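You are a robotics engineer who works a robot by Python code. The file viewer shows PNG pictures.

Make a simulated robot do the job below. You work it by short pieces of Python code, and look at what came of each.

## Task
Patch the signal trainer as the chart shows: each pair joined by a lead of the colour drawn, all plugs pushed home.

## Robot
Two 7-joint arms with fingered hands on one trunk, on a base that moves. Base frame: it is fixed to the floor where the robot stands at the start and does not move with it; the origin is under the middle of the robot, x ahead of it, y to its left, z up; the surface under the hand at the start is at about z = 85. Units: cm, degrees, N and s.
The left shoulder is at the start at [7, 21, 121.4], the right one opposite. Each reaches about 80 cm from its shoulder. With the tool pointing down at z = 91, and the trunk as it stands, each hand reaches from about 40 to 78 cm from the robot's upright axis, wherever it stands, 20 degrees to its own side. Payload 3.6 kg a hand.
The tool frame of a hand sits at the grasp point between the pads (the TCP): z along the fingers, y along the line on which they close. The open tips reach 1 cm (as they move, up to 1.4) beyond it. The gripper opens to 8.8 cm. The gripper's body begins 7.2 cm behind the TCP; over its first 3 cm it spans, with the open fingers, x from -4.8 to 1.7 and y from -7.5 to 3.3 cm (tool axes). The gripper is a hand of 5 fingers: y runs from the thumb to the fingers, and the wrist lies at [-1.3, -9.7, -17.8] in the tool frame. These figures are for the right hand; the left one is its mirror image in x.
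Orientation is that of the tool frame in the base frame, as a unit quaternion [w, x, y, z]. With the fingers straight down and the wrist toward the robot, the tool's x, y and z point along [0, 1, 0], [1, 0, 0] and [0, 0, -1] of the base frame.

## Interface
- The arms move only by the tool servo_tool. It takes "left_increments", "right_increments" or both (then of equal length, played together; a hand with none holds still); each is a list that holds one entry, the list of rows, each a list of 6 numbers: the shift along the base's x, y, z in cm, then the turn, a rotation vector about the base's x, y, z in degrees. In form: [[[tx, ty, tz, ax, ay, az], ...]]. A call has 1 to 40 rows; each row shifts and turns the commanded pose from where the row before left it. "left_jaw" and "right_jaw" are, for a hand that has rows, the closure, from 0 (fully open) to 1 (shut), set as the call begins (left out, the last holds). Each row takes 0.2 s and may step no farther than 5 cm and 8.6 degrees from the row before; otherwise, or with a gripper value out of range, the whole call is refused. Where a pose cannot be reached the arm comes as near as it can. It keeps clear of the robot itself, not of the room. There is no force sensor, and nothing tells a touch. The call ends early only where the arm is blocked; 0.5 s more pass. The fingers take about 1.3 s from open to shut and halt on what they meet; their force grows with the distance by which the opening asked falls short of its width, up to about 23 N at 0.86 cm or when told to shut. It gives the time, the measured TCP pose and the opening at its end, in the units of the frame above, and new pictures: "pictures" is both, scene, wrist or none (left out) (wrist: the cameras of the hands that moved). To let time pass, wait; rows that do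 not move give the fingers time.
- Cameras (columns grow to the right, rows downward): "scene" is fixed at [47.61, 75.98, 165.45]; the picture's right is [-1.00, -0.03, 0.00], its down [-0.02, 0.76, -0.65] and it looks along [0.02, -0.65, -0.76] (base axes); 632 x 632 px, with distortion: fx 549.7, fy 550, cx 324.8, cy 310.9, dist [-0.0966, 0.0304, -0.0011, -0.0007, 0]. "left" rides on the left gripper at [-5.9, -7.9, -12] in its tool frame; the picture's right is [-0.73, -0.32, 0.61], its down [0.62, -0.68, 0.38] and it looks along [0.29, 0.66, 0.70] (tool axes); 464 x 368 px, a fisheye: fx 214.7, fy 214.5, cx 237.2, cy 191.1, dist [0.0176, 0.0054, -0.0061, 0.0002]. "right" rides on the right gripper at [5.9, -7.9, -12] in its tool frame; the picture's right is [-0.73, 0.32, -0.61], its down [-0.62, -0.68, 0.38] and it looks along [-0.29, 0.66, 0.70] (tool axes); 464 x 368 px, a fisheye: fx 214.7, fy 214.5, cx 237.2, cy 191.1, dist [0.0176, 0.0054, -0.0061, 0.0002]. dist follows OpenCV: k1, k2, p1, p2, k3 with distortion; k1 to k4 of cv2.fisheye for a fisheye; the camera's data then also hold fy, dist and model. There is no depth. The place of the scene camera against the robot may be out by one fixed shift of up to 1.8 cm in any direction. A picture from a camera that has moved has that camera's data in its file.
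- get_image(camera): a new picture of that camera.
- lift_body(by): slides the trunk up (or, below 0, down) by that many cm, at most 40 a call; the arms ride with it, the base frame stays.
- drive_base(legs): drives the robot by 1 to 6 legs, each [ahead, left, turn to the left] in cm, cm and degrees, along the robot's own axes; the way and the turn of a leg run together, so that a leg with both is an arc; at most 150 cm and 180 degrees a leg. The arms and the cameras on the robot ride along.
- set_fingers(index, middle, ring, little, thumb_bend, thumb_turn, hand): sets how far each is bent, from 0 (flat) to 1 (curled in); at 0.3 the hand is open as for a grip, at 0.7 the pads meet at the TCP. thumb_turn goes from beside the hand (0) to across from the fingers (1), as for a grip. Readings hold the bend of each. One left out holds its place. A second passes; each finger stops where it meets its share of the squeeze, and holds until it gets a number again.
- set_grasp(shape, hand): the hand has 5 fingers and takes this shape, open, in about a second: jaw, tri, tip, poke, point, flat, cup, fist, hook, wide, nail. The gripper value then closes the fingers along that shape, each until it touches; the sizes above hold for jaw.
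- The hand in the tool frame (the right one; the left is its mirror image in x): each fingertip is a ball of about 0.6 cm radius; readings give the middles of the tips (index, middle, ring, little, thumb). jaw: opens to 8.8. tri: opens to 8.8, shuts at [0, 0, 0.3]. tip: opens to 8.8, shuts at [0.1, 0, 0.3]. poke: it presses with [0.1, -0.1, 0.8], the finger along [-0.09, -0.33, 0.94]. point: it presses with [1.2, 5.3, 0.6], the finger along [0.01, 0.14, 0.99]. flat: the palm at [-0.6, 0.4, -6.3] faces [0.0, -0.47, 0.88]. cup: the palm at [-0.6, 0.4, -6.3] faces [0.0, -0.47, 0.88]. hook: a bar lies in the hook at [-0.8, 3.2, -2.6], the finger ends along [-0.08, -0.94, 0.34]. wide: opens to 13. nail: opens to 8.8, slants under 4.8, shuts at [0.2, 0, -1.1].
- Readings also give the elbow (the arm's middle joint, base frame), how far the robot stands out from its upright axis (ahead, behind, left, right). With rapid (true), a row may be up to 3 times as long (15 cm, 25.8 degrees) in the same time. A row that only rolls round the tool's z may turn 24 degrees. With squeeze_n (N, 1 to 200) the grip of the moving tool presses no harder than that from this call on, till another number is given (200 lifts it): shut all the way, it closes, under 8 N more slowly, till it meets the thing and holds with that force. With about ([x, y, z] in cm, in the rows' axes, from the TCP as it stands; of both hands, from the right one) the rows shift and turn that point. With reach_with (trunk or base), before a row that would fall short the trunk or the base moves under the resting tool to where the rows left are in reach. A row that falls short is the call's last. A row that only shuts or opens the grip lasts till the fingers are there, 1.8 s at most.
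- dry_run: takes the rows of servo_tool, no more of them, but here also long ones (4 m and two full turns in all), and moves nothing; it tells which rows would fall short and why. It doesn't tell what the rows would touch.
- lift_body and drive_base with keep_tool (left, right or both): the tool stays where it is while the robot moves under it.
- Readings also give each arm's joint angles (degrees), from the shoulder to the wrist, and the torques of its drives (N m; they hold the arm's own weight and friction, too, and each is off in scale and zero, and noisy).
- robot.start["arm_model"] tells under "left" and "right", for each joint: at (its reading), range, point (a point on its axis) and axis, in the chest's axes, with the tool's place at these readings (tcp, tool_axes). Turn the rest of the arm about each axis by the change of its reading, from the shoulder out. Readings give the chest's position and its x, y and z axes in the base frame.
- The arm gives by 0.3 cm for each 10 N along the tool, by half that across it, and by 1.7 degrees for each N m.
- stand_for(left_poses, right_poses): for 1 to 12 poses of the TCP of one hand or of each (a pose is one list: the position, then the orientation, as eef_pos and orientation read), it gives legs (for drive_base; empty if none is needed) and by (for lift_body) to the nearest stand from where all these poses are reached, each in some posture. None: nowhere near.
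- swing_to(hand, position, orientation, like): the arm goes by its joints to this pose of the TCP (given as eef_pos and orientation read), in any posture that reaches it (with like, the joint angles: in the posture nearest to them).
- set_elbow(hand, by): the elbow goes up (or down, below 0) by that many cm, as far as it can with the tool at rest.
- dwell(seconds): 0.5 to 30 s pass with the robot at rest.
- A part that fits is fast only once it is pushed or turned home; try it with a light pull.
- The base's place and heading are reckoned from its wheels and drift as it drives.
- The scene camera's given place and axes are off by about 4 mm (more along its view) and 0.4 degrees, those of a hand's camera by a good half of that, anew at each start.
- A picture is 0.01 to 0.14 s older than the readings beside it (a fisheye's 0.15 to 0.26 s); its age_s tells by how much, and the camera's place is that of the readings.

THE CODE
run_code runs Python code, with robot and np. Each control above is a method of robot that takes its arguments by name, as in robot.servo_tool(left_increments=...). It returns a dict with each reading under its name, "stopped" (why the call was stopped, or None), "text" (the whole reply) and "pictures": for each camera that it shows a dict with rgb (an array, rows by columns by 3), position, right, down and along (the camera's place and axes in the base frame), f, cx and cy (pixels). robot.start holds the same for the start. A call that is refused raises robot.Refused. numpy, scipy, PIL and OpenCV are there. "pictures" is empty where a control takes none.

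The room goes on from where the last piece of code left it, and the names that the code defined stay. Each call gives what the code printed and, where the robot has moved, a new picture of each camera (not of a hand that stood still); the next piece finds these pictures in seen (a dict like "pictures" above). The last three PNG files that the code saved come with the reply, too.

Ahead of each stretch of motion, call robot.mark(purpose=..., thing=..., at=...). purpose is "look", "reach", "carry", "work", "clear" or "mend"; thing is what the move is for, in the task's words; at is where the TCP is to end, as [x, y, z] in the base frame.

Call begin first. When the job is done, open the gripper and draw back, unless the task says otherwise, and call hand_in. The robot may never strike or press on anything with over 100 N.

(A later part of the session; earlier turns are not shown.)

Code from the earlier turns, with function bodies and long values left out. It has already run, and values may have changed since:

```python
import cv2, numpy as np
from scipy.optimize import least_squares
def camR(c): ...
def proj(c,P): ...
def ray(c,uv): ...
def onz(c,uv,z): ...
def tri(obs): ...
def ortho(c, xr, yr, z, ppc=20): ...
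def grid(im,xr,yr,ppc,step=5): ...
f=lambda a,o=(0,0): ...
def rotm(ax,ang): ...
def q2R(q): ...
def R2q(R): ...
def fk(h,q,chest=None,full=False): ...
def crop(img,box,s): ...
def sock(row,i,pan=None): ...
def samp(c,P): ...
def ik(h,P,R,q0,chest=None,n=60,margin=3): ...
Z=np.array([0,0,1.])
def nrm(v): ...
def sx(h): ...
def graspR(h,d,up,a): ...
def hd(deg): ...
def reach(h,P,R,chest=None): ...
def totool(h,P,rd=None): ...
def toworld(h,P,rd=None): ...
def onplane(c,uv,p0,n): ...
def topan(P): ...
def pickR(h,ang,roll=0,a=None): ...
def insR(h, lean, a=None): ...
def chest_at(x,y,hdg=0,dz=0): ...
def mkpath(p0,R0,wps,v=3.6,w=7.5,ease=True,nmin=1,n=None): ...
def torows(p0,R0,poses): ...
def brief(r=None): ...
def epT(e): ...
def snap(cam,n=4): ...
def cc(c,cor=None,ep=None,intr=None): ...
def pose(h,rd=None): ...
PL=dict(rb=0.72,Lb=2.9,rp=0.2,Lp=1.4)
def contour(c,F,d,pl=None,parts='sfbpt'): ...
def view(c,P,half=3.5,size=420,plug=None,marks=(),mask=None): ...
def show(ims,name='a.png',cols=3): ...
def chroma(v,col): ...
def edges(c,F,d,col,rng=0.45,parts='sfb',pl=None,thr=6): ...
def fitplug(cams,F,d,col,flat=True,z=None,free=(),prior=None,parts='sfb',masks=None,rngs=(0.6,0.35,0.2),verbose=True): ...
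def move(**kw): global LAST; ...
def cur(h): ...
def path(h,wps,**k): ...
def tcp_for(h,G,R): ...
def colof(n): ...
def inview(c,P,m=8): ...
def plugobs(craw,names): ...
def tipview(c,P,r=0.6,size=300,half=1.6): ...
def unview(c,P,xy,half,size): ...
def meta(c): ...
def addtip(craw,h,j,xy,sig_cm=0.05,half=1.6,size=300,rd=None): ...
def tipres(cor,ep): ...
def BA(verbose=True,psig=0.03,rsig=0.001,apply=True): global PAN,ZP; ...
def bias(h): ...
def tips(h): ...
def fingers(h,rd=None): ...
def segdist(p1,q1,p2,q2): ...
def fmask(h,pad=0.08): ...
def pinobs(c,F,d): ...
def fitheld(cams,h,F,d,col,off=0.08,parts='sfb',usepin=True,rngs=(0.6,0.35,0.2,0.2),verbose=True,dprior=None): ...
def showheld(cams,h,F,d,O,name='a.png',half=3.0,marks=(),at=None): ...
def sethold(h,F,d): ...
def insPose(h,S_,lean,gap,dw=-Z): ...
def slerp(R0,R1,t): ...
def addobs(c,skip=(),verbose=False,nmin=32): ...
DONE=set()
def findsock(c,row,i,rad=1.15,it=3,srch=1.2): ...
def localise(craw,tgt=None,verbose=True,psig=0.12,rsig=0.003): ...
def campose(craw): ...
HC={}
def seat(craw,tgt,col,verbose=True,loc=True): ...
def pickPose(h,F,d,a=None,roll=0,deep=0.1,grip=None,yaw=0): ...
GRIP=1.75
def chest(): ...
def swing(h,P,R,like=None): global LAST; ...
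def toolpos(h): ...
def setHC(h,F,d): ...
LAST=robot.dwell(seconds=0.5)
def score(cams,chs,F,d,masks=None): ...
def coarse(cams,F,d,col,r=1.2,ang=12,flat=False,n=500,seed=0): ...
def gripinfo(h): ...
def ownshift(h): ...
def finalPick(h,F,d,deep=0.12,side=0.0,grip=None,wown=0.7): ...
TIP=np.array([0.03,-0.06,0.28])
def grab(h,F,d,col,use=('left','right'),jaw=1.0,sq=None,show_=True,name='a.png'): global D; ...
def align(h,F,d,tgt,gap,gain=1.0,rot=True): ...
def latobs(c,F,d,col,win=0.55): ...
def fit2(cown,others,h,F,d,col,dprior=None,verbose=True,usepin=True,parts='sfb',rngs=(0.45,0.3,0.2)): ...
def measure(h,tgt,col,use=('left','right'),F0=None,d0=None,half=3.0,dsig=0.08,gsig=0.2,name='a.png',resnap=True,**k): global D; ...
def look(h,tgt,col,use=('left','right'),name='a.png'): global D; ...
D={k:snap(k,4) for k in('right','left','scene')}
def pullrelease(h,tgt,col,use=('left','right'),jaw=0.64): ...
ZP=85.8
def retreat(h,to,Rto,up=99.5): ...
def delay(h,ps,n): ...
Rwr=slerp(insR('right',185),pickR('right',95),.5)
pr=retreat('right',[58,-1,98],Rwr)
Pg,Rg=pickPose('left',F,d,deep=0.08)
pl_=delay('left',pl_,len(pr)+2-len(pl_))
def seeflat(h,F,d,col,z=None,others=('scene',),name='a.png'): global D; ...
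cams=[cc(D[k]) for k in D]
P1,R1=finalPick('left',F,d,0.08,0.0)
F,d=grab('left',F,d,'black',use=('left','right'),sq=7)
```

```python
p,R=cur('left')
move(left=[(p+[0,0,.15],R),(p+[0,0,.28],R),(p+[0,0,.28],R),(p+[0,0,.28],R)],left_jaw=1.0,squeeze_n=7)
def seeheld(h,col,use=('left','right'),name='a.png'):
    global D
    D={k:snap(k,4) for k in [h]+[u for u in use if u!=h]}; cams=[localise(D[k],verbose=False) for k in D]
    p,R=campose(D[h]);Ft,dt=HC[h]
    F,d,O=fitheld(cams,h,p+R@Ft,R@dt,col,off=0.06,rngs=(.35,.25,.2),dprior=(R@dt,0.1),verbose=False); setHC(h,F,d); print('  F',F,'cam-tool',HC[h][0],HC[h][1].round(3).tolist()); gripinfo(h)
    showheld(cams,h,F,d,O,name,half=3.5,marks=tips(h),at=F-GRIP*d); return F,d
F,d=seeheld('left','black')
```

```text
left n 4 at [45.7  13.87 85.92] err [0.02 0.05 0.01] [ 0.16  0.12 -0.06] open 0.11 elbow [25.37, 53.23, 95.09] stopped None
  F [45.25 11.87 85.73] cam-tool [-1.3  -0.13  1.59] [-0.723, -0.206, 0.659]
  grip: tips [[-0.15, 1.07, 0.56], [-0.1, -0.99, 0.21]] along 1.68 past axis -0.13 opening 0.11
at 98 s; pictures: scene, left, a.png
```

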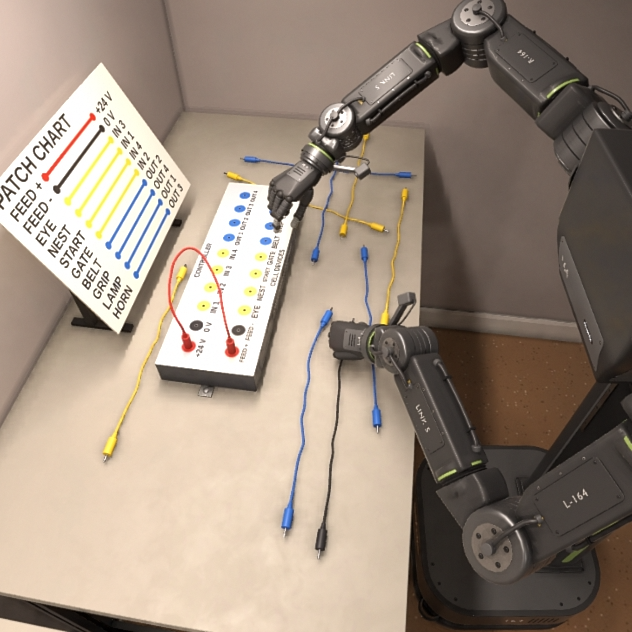

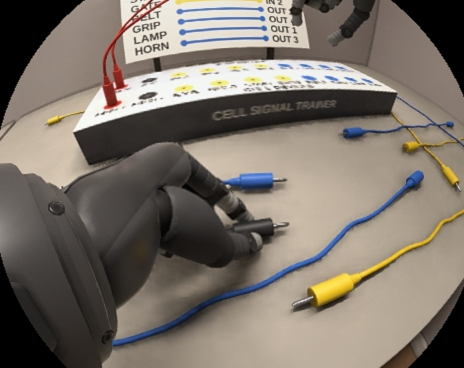

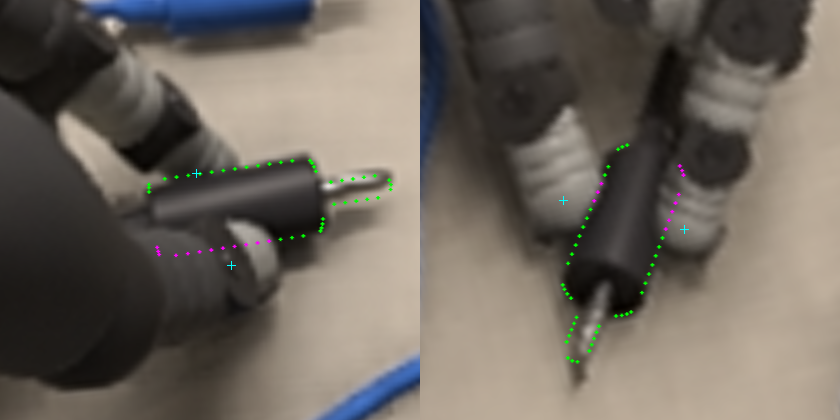

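```python
robot.mark(purpose="mend",thing="black plug, settle the pinch",at=cur('left')[0].tolist())
p,R=cur('left')
move(left=[(p,R)],left_jaw=0.79,squeeze_n=200); print(LAST['left_fingertips'][::4],LAST['left_bend'])
move(left=[(p,R)],left_jaw=0.90); print(LAST['left_fingertips'][::4],LAST['left_bend'])
F,d=seeheld('left','black')
```

```text
left n 1 at [45.7  13.88 85.91] err [0.02 0.06 0.  ] [ 0.18 -0.    0.07] open 2.51 elbow [25.37, 53.23, 95.09] stopped None
[[-0.04, 1.85, 0.26], [0.04, -1.63, 0.28]] [0.59, 0.93, 0.95, 0.96, 0.59, 1.0]
left n 1 at [45.7  13.86 85.89] err [ 0.02  0.04 -0.02] [ 0.18 -0.    0.07] open 1.66 elbow [25.37, 53.23, 95.09] stopped None
[[-0.11, 1.08, 0.23], [-0.14, -1.0, 0.11]] [0.67, 0.99, 0.99, 1.0, 0.64, 1.0]
  F [45.39 11.74 85.7 ] cam-tool [-1.39  0.03  1.62] [-0.754, -0.082, 0.652]
  grip: tips [[-0.11, 1.08, 0.23], [-0.14, -1.0, 0.11]] along 1.90 past axis -0.28 opening 1.66
at 101 s; pictures: scene, left, a.png
```

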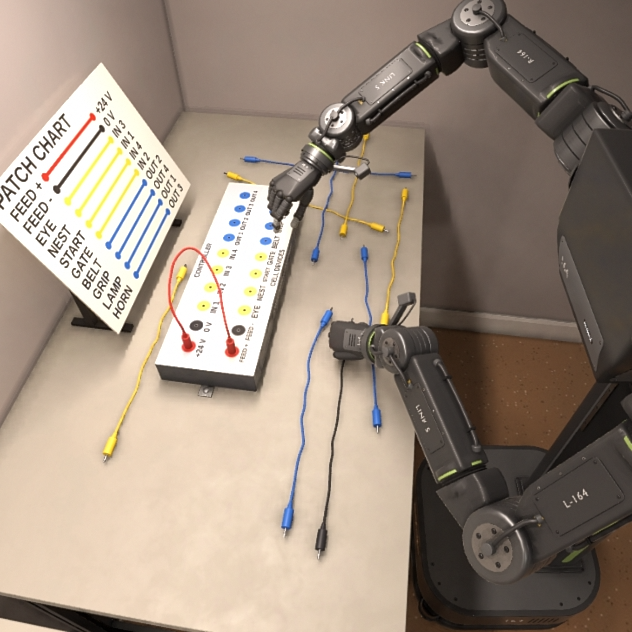

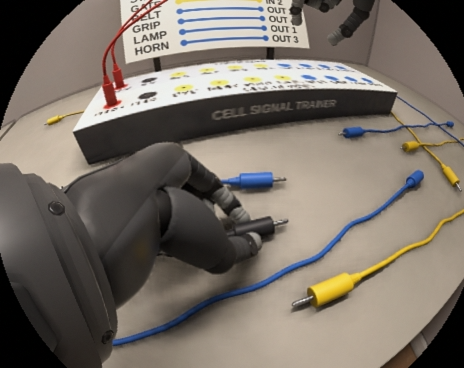

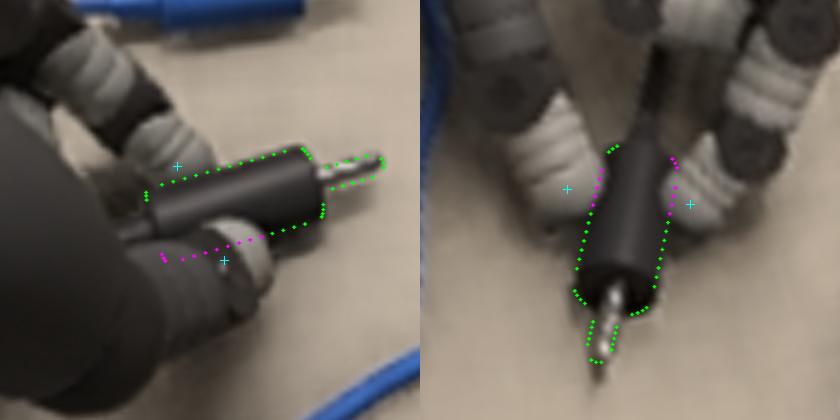

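```python
robot.mark(purpose="carry",thing="black plug to FEED -",at=(sock(0,1)+[0,0,2]).tolist())
p,R=cur('left')
move(left=path('left',[(p+[0,0,1.2],R),(p+[0.8,0,4],R)],v=1.4))
F,d=seeheld('left','black'); print(LAST['left_bend'])
```

```text
left n 5 at [46.46 13.86 89.84] err [-0.02  0.04 -0.07] [ 0.18 -0.    0.07] open 1.4 elbow [27.36, 53.0, 96.3] stopped None
  F [46.27 11.75 89.56] cam-tool [-1.38  0.05  1.72] [-0.734, -0.071, 0.676]
  grip: tips [[-0.05, 1.15, 0.27], [0.03, -1.07, 0.21]] along 2.00 past axis -0.17 opening 1.4
[0.66, 1.0, 1.0, 1.0, 0.65, 1.0]
at 102 s; pictures: scene, left, a.png
```

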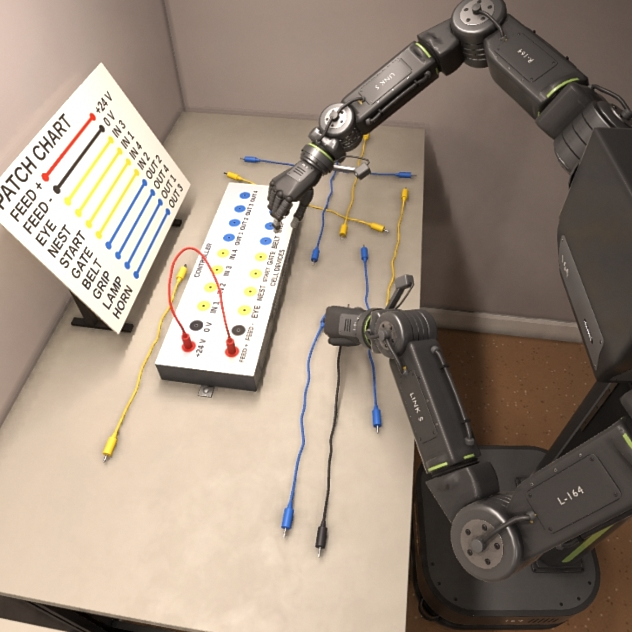

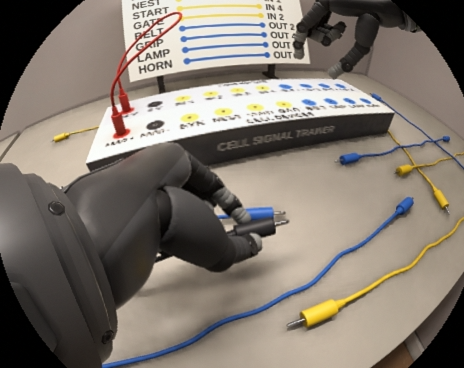

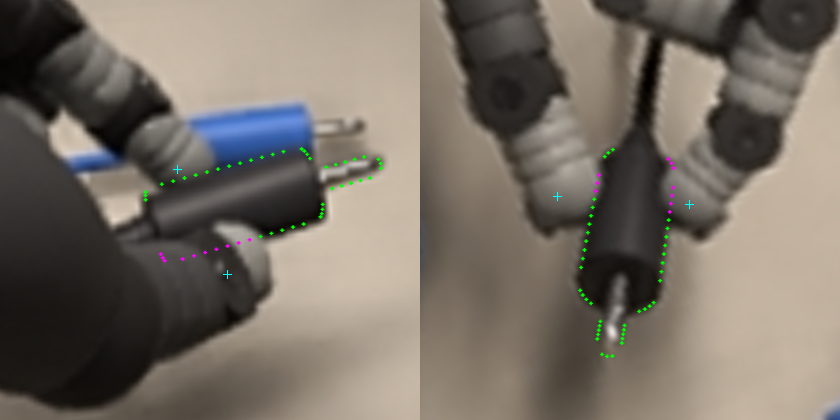

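```python
def carry(h,tgt,lean,via=(),gap=1.0,other=None,dry=False,**k):
    p,R=cur(h); Ph,Rh=insPose(h,sock(*tgt),lean,gap); pts=[np.array(v,float) for v in via]+[Ph+[0,0,1.6]]
    L=np.cumsum([np.linalg.norm(b-a) for a,b in zip([p]+pts[:-1],pts)]); 
    ps=path(h,[(q,slerp(R,Rh,l/L[-1])) for q,l in zip(pts,L)]+[(Ph,Rh)],**k); kw={h:ps}
    if other is not None: kw[other[0]]=delay(other[0],other[1],len(ps)-len(other[1]))
    if move(dry=True,**kw) and not dry:
        robot.mark(purpose="carry",thing="plug to "+NAMES[tgt],at=Ph.tolist()); move(**kw); print('  q',LAST[h+'_joint angles']); return True
    return False
NAMES={(0,i):n for i,n in enumerate('FEED +,FEED -,EYE,NEST,START,GATE,BELT,GRIP,LAMP,HORN'.split(','))}
NAMES.update({(1,i):n for i,n in enumerate('+24 V,0 V,IN 1,IN 2,IN 3,IN 4,OUT 1,OUT 2,OUT 3,OUT 4'.split(','))})
if carry('left',(0,1),174,via=[[54,15,96]]):
    F,d=measure('left',(0,1),'black')
```

```text
dry: 18 rows; every row is in reach
left n 18 at [65.21 17.66 94.55] err [ 0.14  0.14 -0.04] [ 0.06  0.02 -0.1 ] open 0.93 elbow [39.64, 53.41, 114.38] stopped None
  q [77.5, 15.5, -98.9, 81.7, 35.6, -23.5, -6.6]
  own n 23 med 0.13 sd [0.01 0.01 0.02] [0.66 0.94]
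    left p0.3:+0.01 p0.5:-0.03 p0.6:-0.00 p0.8:-0.02 p0.9:+0.00 p1.1:-0.01 p1.2:+0.00
    right b-0.9:+0.00 b-0.7:-0.01 b-0.5:-0.02 b-0.3:-0.01 b-0.1:-0.01 p0.4:-0.02 p0.6:+0.00 p0.7:+0.00 p0.9:+0.01 p1.0:+0.02 p1.2:+0.00
  cam-tool [-1.41  0.13  1.75] [-0.79, 0.03, 0.612] | TIP-SOCKET [ 0.13 -0.22  1.05] face 2.44 tilt [-5.19 -5.72]
  grip: tips [[-0.05, 1.15, 0.27], [0.01, -1.09, 0.19]] along 2.03 past axis -0.35 opening 0.93
at 107 s; pictures: scene, left, a.png
```

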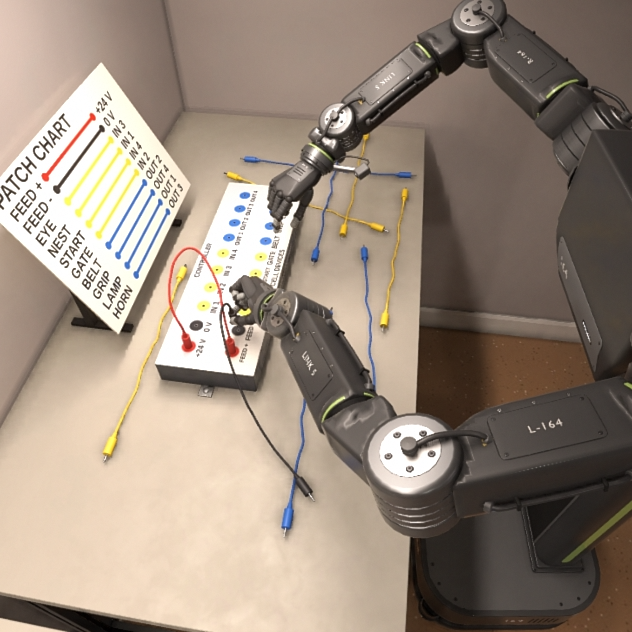

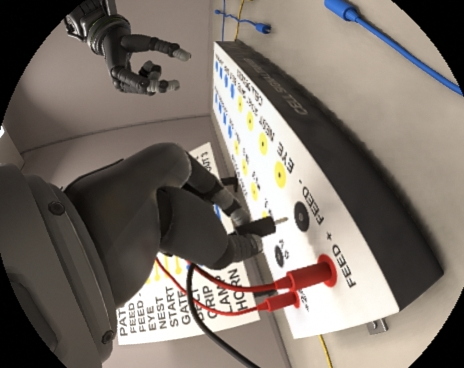

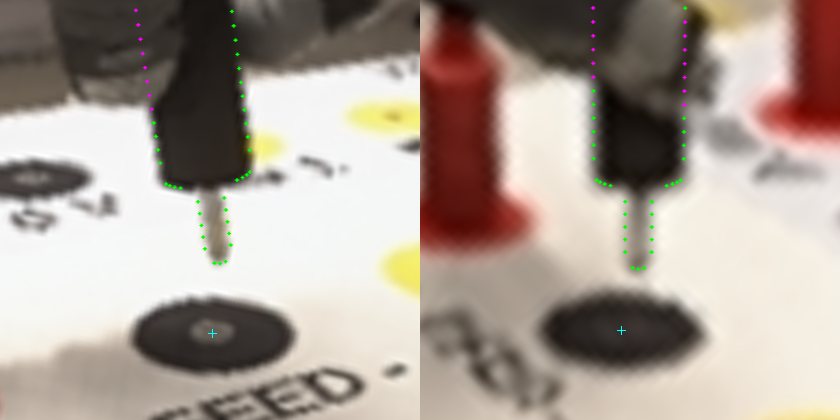

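```python
move(left=path('left',[align('left',F,d,(0,1),0.35,1.0)],v=0.4,w=3))
F,d=measure('left',(0,1),'black',dsig=0.04,gsig=0.08)
```

```text
left n 5 at [64.8  17.33 93.91] err [ 0.18 -0.05  0.03] [ 0.09  0.18 -0.11] open 1.05 elbow [39.54, 52.52, 113.29] stopped None
  own n 21 med 0.15 sd [0.01 0.01 0.02] [0.67 0.91]
    left p0.3:+0.00 p0.5:-0.00 p0.6:-0.01 p0.8:+0.01 p0.9:-0.01 p1.1:+0.01 p1.2:-0.02
    right b-0.7:-0.01 b-0.5:-0.01 b-0.3:-0.01 b-0.1:-0.00 p0.6:+0.00 p0.7:+0.00 p0.9:-0.00 p1.0:-0.00 p1.2:+0.02
  cam-tool [-1.37  0.07  1.81] [-0.786, -0.005, 0.618] | TIP-SOCKET [-0.01 -0.04  0.44] face 1.84 tilt [0.46 2.13]
  grip: tips [[-0.02, 1.06, 0.25], [0.01, -1.09, 0.19]] along 2.05 past axis -0.41 opening 1.05
at 108 s; pictures: scene, left, a.png
```

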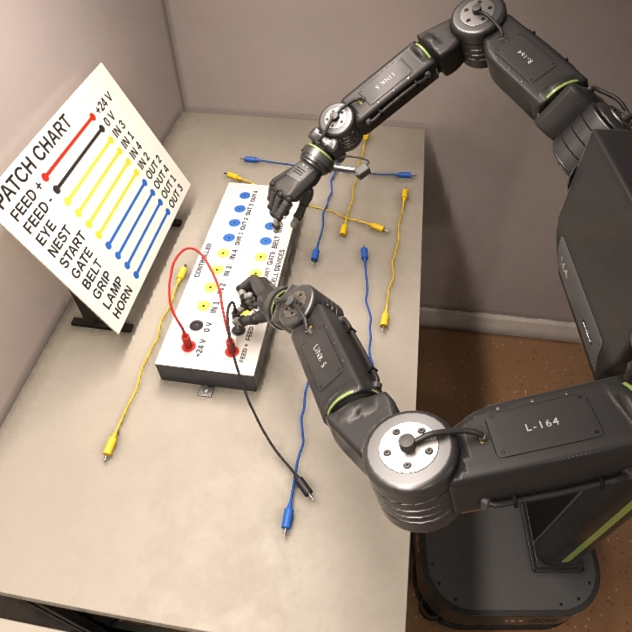

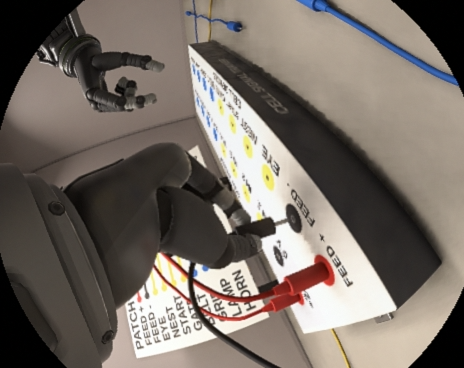

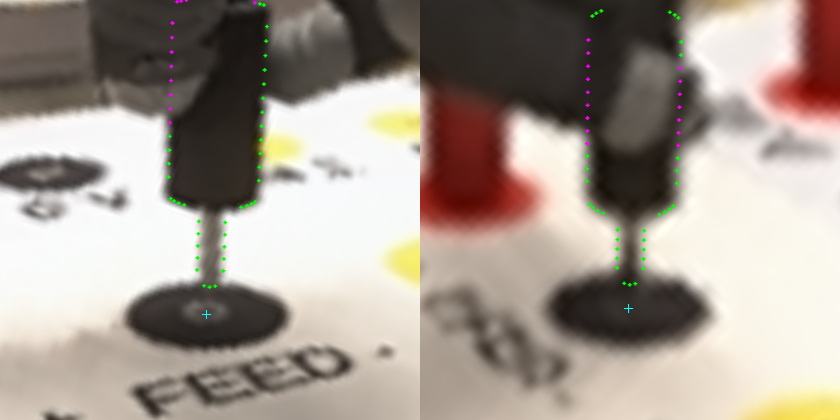

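```python
def enter(h,F,d,tgt,col,depth=0.75):
    robot.mark(purpose="work",thing="push %s plug home in %s"%(col,NAMES[tgt]),at=(cur(h)[0]-[0,0,1.8]).tolist())
    print('  torques before',LAST[h+'_joint torques'][:4])
    P,R=align(h,F,d,tgt,-depth,rot=False); p,_=cur(h)
    move(**{h:path(h,[(np.r_[P[:2],p[2]-.2],R),(P,R)],v=0.4)})
    look(h,tgt,col)
enter('left',F,d,(0,1),'black')
```

```text
torques before [10.14, -1.56, 5.44, 0.99]
left n 5 at [64.64 17.22 92.68] err [ 0.02 -0.21 -0.01] [ 0.09  0.18 -0.11] open 0.8 elbow [39.66, 52.51, 112.58] stopped None
seat left [(-0.52, -0.1, 12), (-0.44, -0.1, 12), (0.44, -0.42, 17), (0.52, -0.18, 22)]
tips [[-0.15, 0.84, 0.33], [0.05, -0.87, 0.21]] torques [9.93, -0.73, 5.45, 1.15] cam tool [-0.61 -0.01  2.78]
at 110 s; pictures: scene, left, a.png
```

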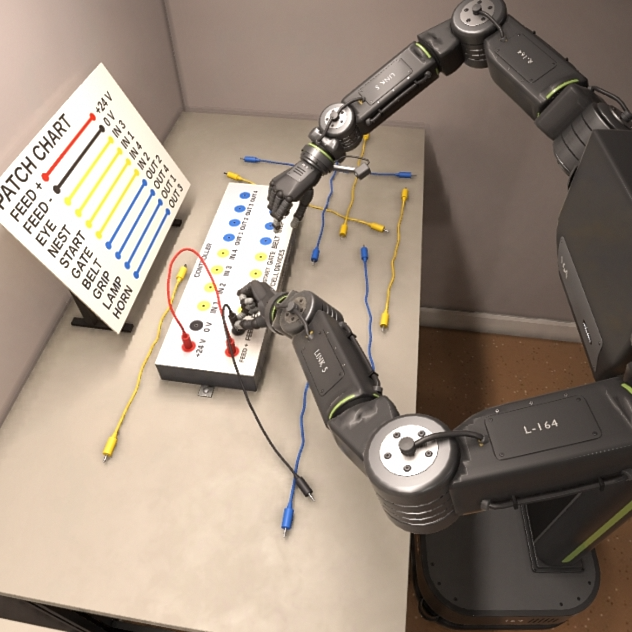

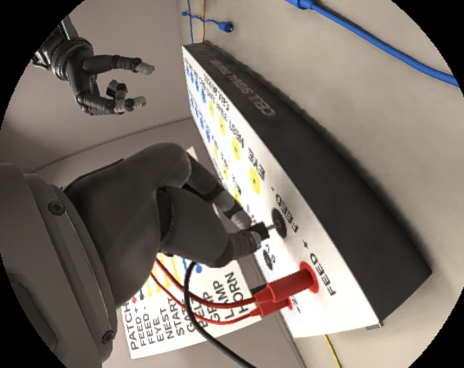

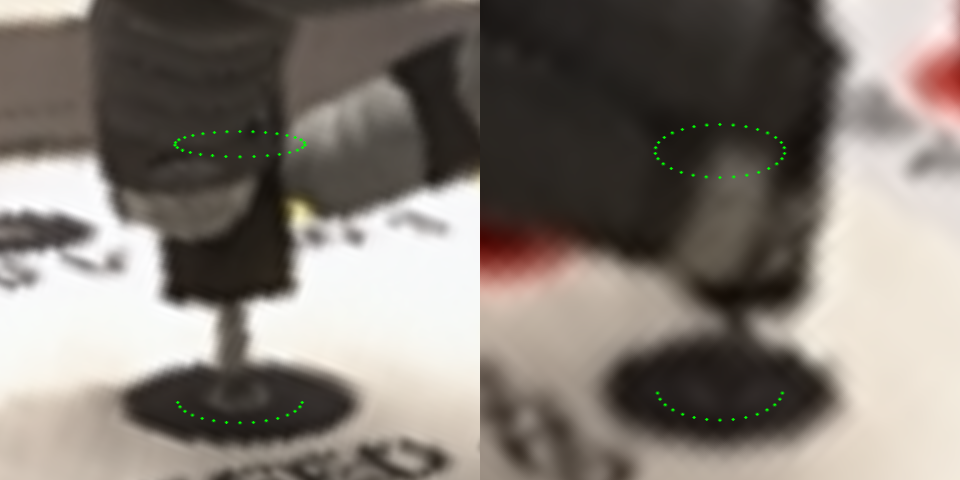

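```python
D={k:snap(k,8) for k in('left','right','scene')}; cams=[localise(D[k],(0,1),verbose=False) for k in D]
S_=sock(0,1)
def gam(im,g=0.55): return np.clip(255*(im/255.)**g,0,255).astype(np.uint8)
show([gam(view(c,S_+[0,0,2.6],3.6,520,marks=list(tips('left')+ownshift('left'))+[S_,S_+[0,0,2],S_+[0,0,4]])) for c in cams])
print(tips('left')+ownshift('left')-S_, [np.degrees(np.arctan2(*(S_-c['position'])[[1,0]])).round() for c in cams])
```

```text
[[-0.47 -0.85  2.43]
 [-0.37  0.85  2.71]] [np.float64(-32.0), np.float64(49.0), np.float64(-74.0)]
at 110 s; pictures: a.png
```

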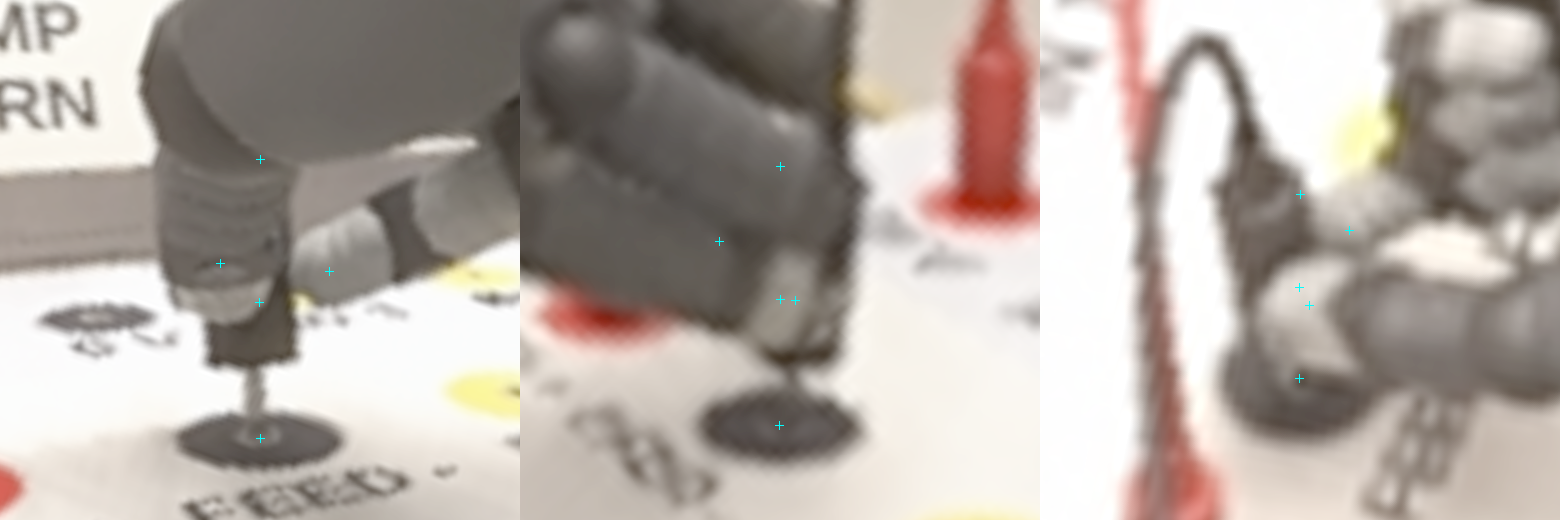

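```python
p,R=cur('left'); robot.mark(purpose="mend",thing="black plug in FEED -, pinch again",at=(p+[.85,0,.2]).tolist())
move(left=[(p+[0,.03,0],R),(p+[.15,.05,.05],R),(p+[.5,.08,.15],R),(p+[.85,.1,.22],R)],left_jaw=0.78)
D={k:snap(k,6) for k in('left','right','scene')}; cams=[localise(D[k],(0,1),verbose=False) for k in D]
show([gam(view(c,S_+[0,0,2.6],3.6,420,marks=list(tips('left')+ownshift('left'))+[S_,S_+[0,0,2],S_+[0,0,4]])) for c in cams])
print(tips('left')+ownshift('left')-S_)
```

```text
left n 4 at [65.45 17.54 92.83] err [-0.03  0.02 -0.08] [ 0.09  0.18 -0.11] open 2.17 elbow [39.89, 52.11, 113.15] stopped None
[[ 0.18 -1.36  2.68]
 [ 0.18  1.66  2.84]]
at 112 s; pictures: scene, left, a.png
```

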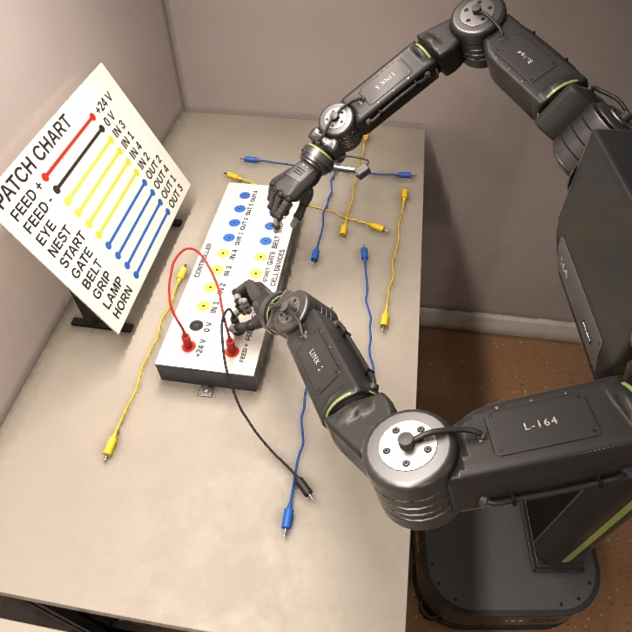

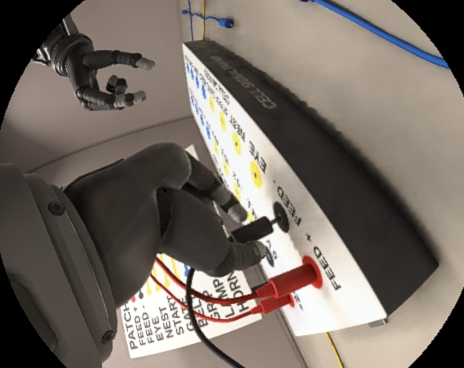

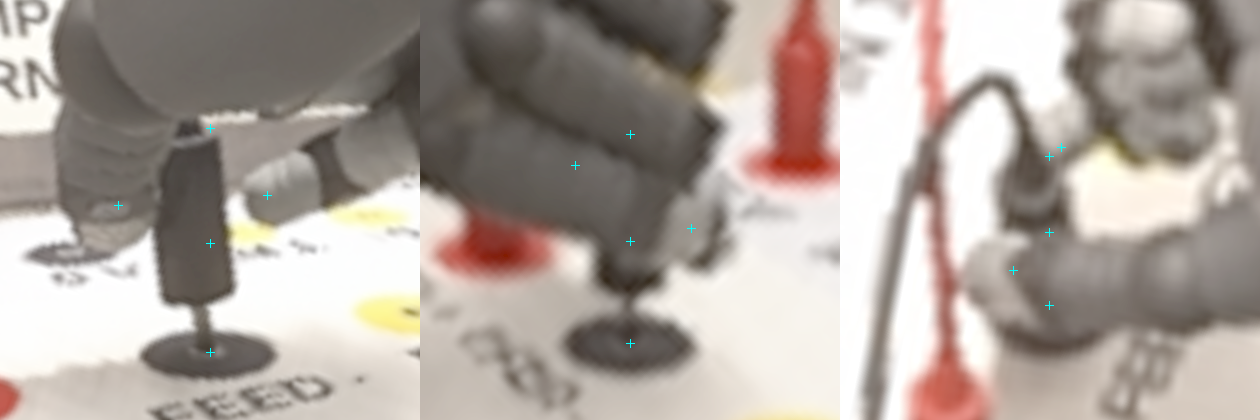

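```python
p,R=cur('left')
move(left=[(p+[.15,0,0],R)])
move(left=[cur('left')],left_jaw=1.0,squeeze_n=7)
p,R=cur('left')
move(left=mkpath(p,R,[(p+[-.12,-.15,-.15],R)],v=.15))
def seat(craw,tgt,col,verbose=True,loc=True):
    c=localise(craw,tgt,verbose=False) if loc else cc(craw); S_=sock(*tgt)
    u=c['position']-S_;u[2]=0;u=nrm(u);w=np.cross(Z,u); above=c['position'][2]>S_[2]+PL['Lb']
    hs=np.arange(-0.3,1.5,0.02); out=[]
    for lat in(-0.5,0.5):
        q=np.sqrt(PL['rb']**2-lat**2)*(-1 if above else 1)
        P=S_+lat*w+q*u+(2.85+hs)[:,None]*Z
        v=chroma(samp(c,P[None])[0],col); g=v[:-6]-v[6:]; j=g.argmax(); out.append((lat,round(hs[j+3],2),int(g[j])))
    n=400;hf=2.4;k=n/2/hf
    im=gam(view(c,S_+[0,0,1.8],hf,n),0.6 if col=='black' else 0.85); C_=c['position'];Pc=S_+[0,0,1.8];a=nrm(Pc-C_);r_=nrm(np.cross(a,Z));dn=np.cross(a,r_);Dd=np.linalg.norm(Pc-C_)
    def dot(X):
        q=X-C_;q=q*Dd/(q@a); cv2.circle(im,(int((q@r_*k+n/2-.5)*16),int((q@dn*k+n/2-.5)*16)),14,(0,255,0),-1,cv2.LINE_AA,4)
    for z in(0,2.8):
        for t in np.radians(np.arange(0,360,12)):
            if z==0 and np.cos(t)<-.05: continue
            dot(S_+z*Z+.65*(np.cos(t)*u+np.sin(t)*w))
    for z in np.arange(.5,2.6,.5):
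        for s in(-1,1):dot(S_+z*Z+.65*s*w)
    if verbose:print('  gap by top rim',[(a_,float(b),c_) for a_,b,c_ in out],'view hdg %.0f'%np.degrees(np.arctan2(-u[1],-u[0])))
    return out,im
def look(h,tgt,col,use=('left','right'),name='a.png'):
    global D
    D={n:snap(n,6) for n in use}
    show([seat(D[n],tgt,col,verbose=True)[1] for n in [h]+[n for n in use if n!=h]],name)
    print('  tips',LAST[h+'_fingertips'][::4],'torques',LAST[h+'_joint torques'][:4],'tips-socket',(tips(h)+ownshift(h)-sock(*tgt)).round(2).tolist(),'tool',campose(D[h])[0]-sock(*tgt))
look('left',(0,1),'black')
```

```text
left n 1 at [65.7  17.44 93.01] err [ 0.08 -0.08  0.1 ] [ 0.09  0.18 -0.11] open 2.17 elbow [39.63, 52.2, 112.82] stopped None
left n 1 at [65.66 17.42 93.01] err [ 0.04 -0.1   0.1 ] [ 0.09  0.18 -0.11] open 0.92 elbow [39.63, 52.2, 112.82] stopped None
left n 4 at [65.58 17.29 92.83] err [ 0.08 -0.08  0.07] [ 0.19  0.08 -0.06] open 0.62 elbow [39.73, 51.88, 113.01] stopped None
  gap by top rim [(-0.5, 0.28, 29), (0.5, 1.3, 35)] view hdg -34
  gap by top rim [(-0.5, 1.1, 3), (0.5, 0.58, 3)] view hdg 49
  tips [[-0.09, 0.8, 0.32], [0.11, -0.84, 0.21]] torques [9.34, -1.63, 4.51, 1.26] tips-socket [[0.52, -0.69, 2.61], [0.63, 0.94, 2.89]] tool [0.36 0.1  2.9 ]
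at 115 s; pictures: scene, left, a.png
```

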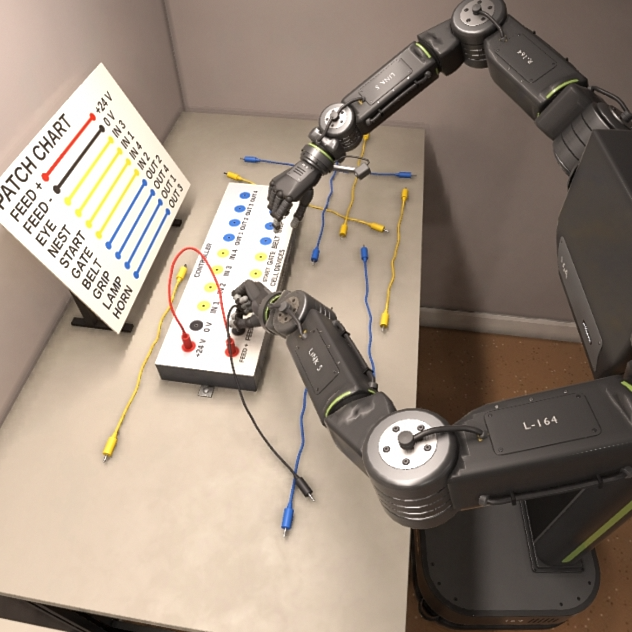

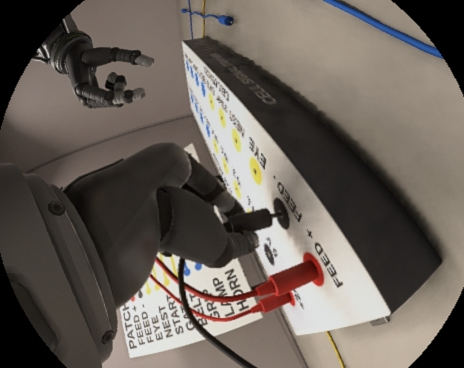

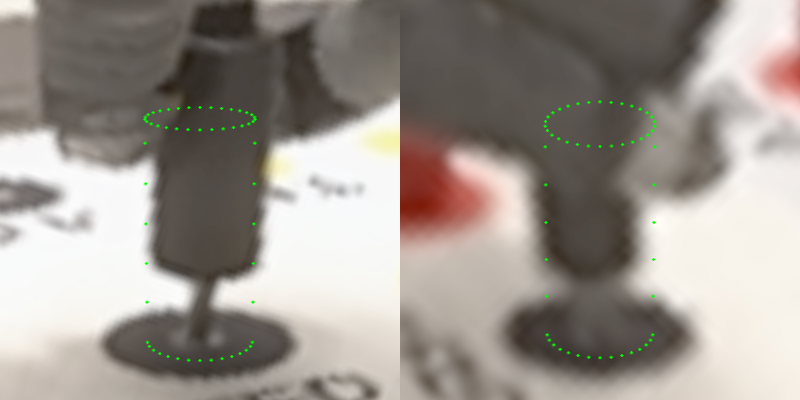

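```python
p,R=cur('left')
move(left=[(p,R),(p+[-.15,0,0],R),(p+[-.3,0,0],R)],left_jaw=0.79)
def standing(h,tgt,col,face=0.9,use=('left','right'),name='a.png'):
    """plug standing in its socket, seen between open fingers"""
    global D
    use=[h]+[n for n in use if n!=h]; D={k:snap(k,6) for k in use}; cams=[localise(D[k],tgt,verbose=False) for k in use]; S_=sock(*tgt); mk=fmask(h)
    x=np.array([0,0,face])
    def un(x): d=nrm([x[0],x[1],-1]); return S_-[0,0,.3]-d*(x[2]+.3),d
    for rng in(.45,.3,.2):
        F,d=un(x); E=[]
        for c in cams:
            e=list(edges(c,F,d,col,rng,'sfb' if c is cams[0] else 's')); e[2]&=mk(c,contour(c,F,d,None,'sfb' if c is cams[0] else 's')[0]); e[2]&=e[4]>12; E.append(e)
        def res(y):
            F,d=un(y); return np.concatenate([(((contour(c,F,d,None,'sfb' if c is cams[0] else 's')[1]-e[0])*e[1]).sum(1))[e[2]]/.4 for c,e in zip(cams,E)]+[y[:2]/.1,[(y[2]-face)/.5]])
        x=least_squares(res,x,loss='cauchy',f_scale=1.2).x
    F,d=un(x); setHC(h,F,d); Ft,dt=HC[h]; n=nrm(Z-dt*dt[2])
    print('  face %.2f tilt'%x[2],np.degrees(d[:2]),'n',[int(e[2].sum()) for e in E],'| in cam-tool: F.n %.2f  y %.2f  along %.2f'%(Ft@n,(Ft-GRIP*dt)[1],(Ft-TIP)@dt))
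    mks=list(tips(h)+ownshift(h))+[S_]
    show([gam(view(c,S_+[0,0,2],2.8,420,plug=(F,d),mask=mk(c,contour(c,F,d)[0]),marks=mks),.6 if col=='black' else .9) for c in cams],name)
    return F,d
F,d=standing('left',(0,1),'black',use=('left','right','scene'))
```

```text
left n 3 at [65.21 17.4  92.88] err [0.01 0.02 0.12] [ 0.24  0.08 -0.16] open 2.06 elbow [39.51, 52.2, 113.04] stopped None
  face 1.13 tilt [ 4.61 -6.34] n [27, 2, 11] | in cam-tool: F.n -0.24  y -0.32  along 1.55
at 117 s; pictures: scene, left, a.png
```

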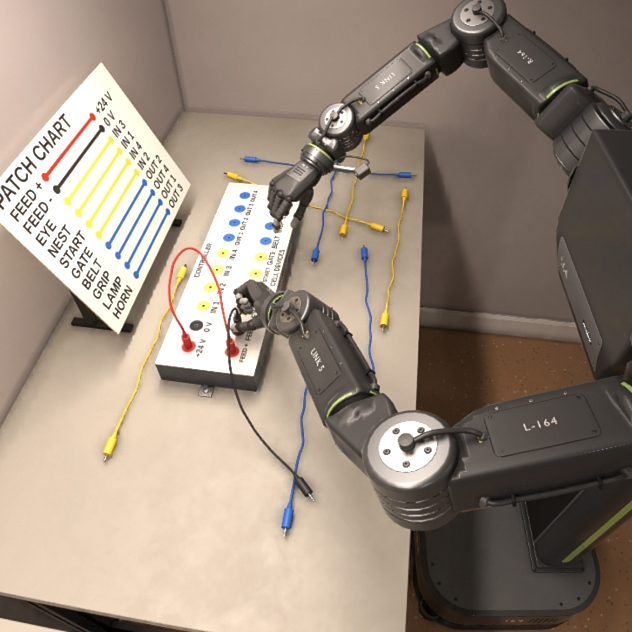

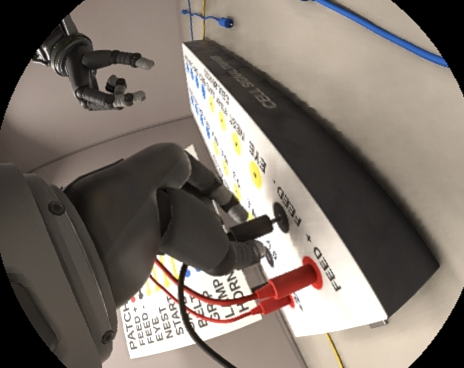

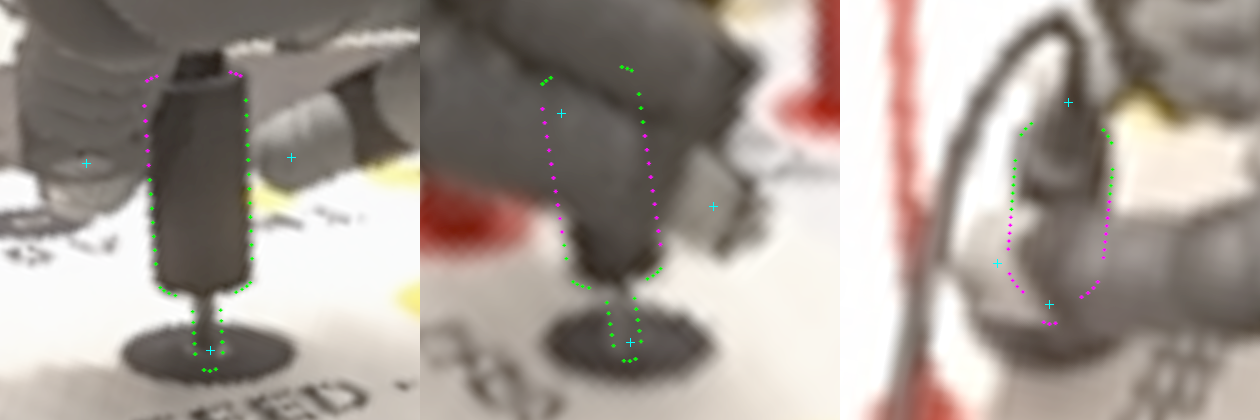

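```python
def centre(h,Fn=0.22,along=1.75,ygain=0.7):
    Ft,dt=HC[h]; n=nrm(Z-dt*dt[2]); p,R=cur(h)
    v=(Ft@n-Fn)*n+((Ft-TIP)@dt-along)*dt+ygain*((Ft-GRIP*dt)[1]+.05)*np.array([0,1,0.])
    return p+R@v,R
P1,R1=centre('left'); print(P1-cur('left')[0])
move(left=path('left',[(P1,R1)],v=.25))
F,d=standing('left',(0,1),'black',face=1.05,use=('left','right','scene'))
```

```text
[-0.47  0.17  0.17]
left n 4 at [64.9  17.47 92.96] err [ 0.17 -0.07  0.02] [ 0.24  0.08 -0.16] open 2.06 elbow [39.82, 52.27, 112.88] stopped None
  face 1.07 tilt [ 1.94 -3.53] n [27, 1, 14] | in cam-tool: F.n 0.19  y -0.10  along 1.76
at 118 s; pictures: scene, left, a.png
```

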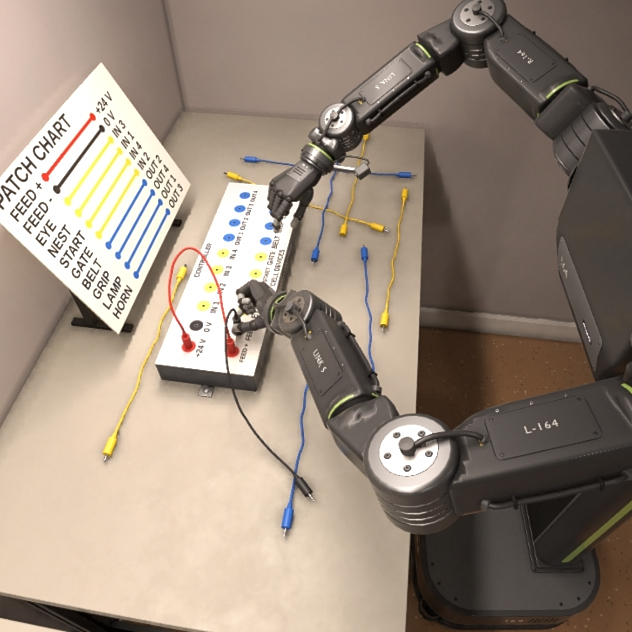

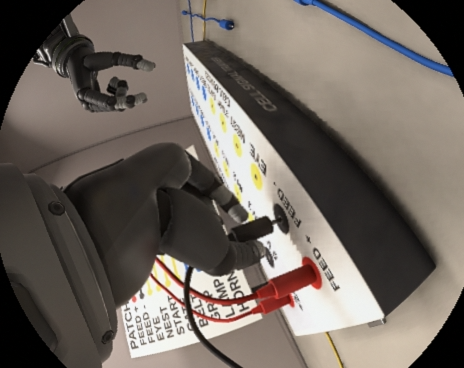

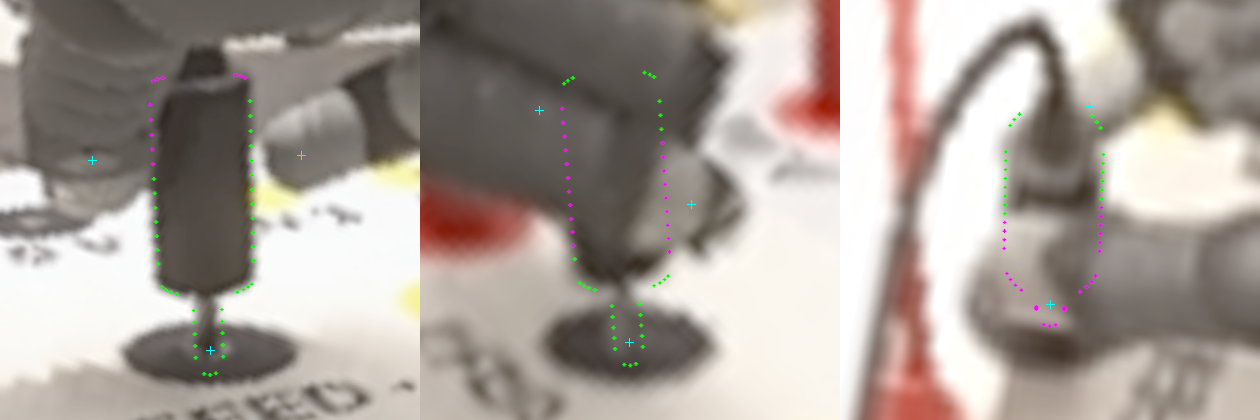

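```python
move(left=[cur('left')],left_jaw=1.0,squeeze_n=7); print(LAST['left_fingertips'][::4])
F,d=standing('left',(0,1),'black',face=1.05,use=('left','right','scene'))
```

```text
left n 1 at [64.9  17.48 92.95] err [ 0.17 -0.06  0.01] [ 0.24  0.08 -0.16] open 1.26 elbow [39.46, 52.67, 112.82] stopped None
[[-0.05, 1.08, 0.31], [-0.02, -0.97, 0.22]]
  face 1.14 tilt [ 2.02 -0.35] n [21, 3, 9] | in cam-tool: F.n 0.31  y 0.13  along 1.71
at 119 s; pictures: scene, left, a.png
```

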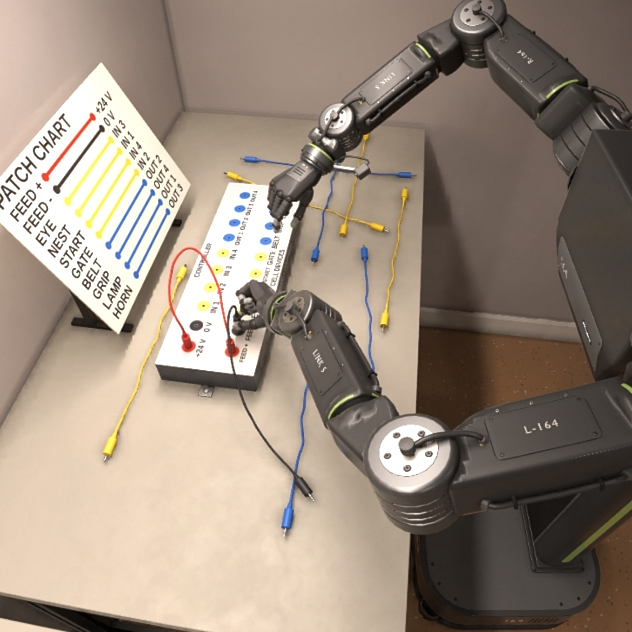

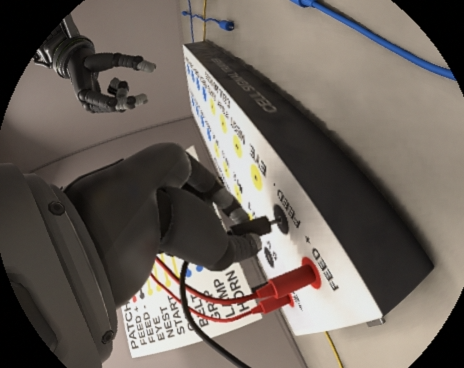

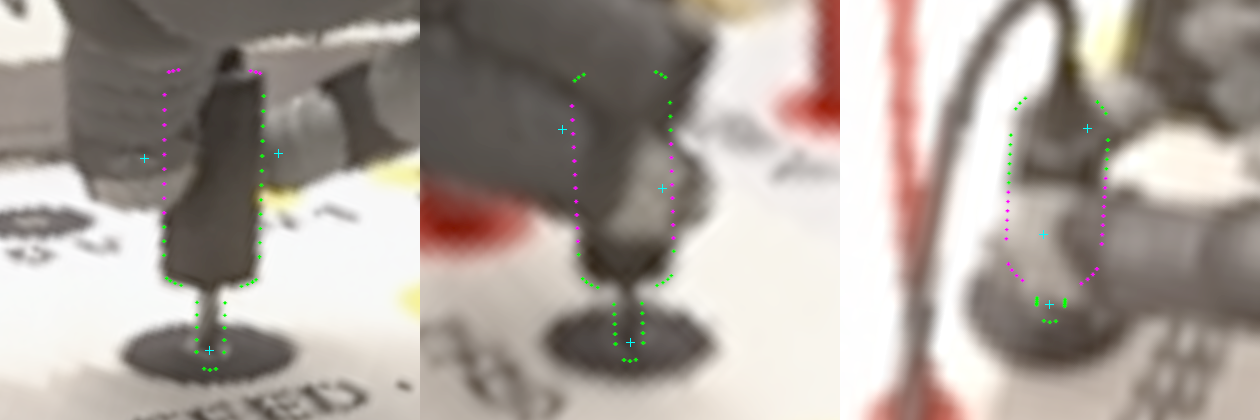

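```python
robot.mark(purpose="work",thing="push black plug home in FEED -",at=(cur('left')[0]-[0,0,1.1]).tolist())
def push(h,dz,side=0.,fwd=0.,sq=None,v=0.35,wait=0):
    p,R=cur(h); y=nrm(R[:,1]*[1,1,0]); fw=nrm(R[:,2]*[1,1,0]); k={} if sq is None else {h+'_jaw':1.0,'squeeze_n':sq}
    move(**{h:[(p,R)]*wait+mkpath(p,R,[(p-side*y+fwd*fw-[0,0,dz],R)],v=v)},**k)
push('left',0.65,0.1,0.12)
look('left',(0,1),'black')
```

```text
left n 4 at [64.82 17.59 92.51] err [-0.04 -0.05  0.22] [ 0.04  0.08 -0.  ] open 1.25 elbow [39.45, 52.44, 112.25] stopped None
  gap by top rim [(-0.5, 1.18, 12), (0.5, 0.62, 36)] view hdg -33
  gap by top rim [(-0.5, 0.44, 6), (0.5, 1.16, 91)] view hdg 49
  tips [[-0.05, 1.08, 0.31], [0.07, -0.96, 0.18]] torques [8.85, -0.51, 4.27, 0.47] tips-socket [[-0.27, -0.9, 2.38], [-0.22, 1.13, 2.61]] tool [-0.45  0.18  2.64]
at 120 s; pictures: scene, left, a.png
```

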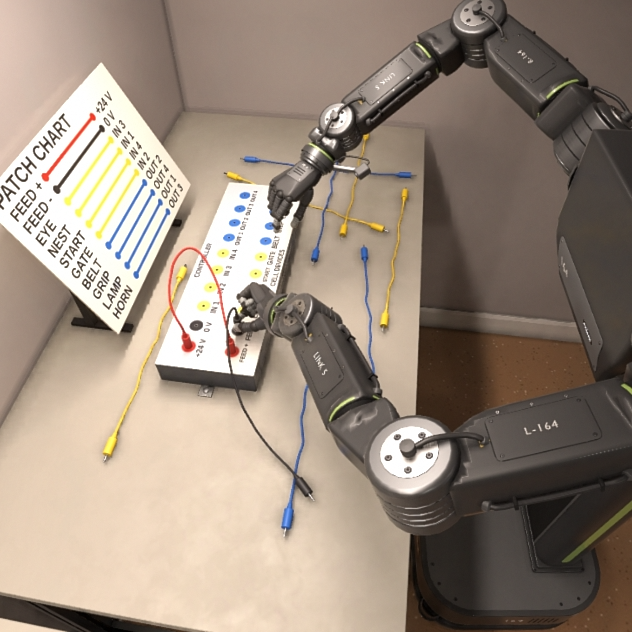

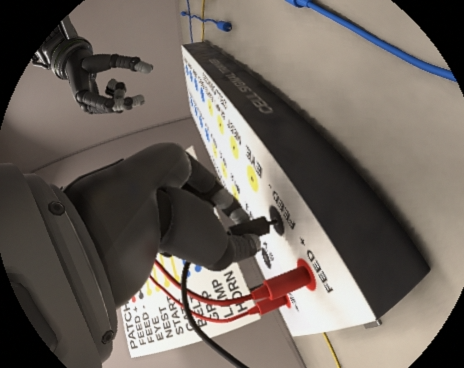

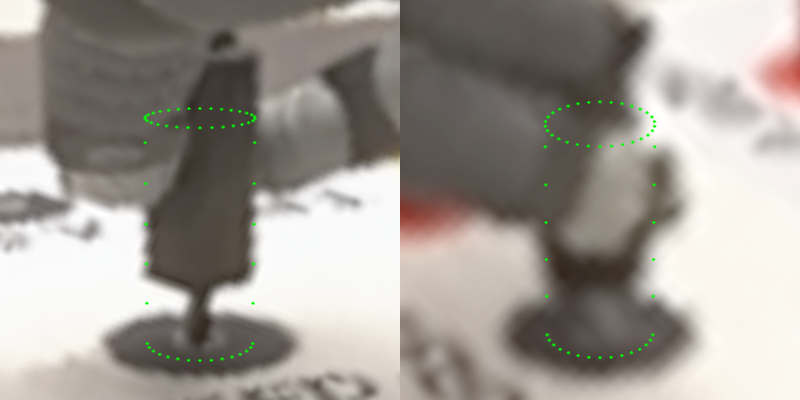

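```python
push('left',1.1,0.15,0.28,sq=200,wait=1)
look('left',(0,1),'black')
```

```text
left n 6 at [65.02 17.54 91.62] err [-0.12 -0.25  0.43] [-0.22 -0.17 -0.26] open 0.9 elbow [39.35, 52.34, 111.9] stopped None
  gap by top rim [(-0.5, 0.3, 12), (0.5, -0.06, 50)] view hdg -34
  gap by top rim [(-0.5, 0.82, 15), (0.5, 0.42, 70)] view hdg 49
  tips [[0.07, 1.08, 0.32], [0.1, -0.85, 0.1]] torques [6.7, 2.49, 1.39, -2.14] tips-socket [[-0.07, -0.79, 1.65], [-0.15, 1.14, 1.86]] tool [-0.32  0.3   1.81]
at 122 s; pictures: scene, left, a.png
```

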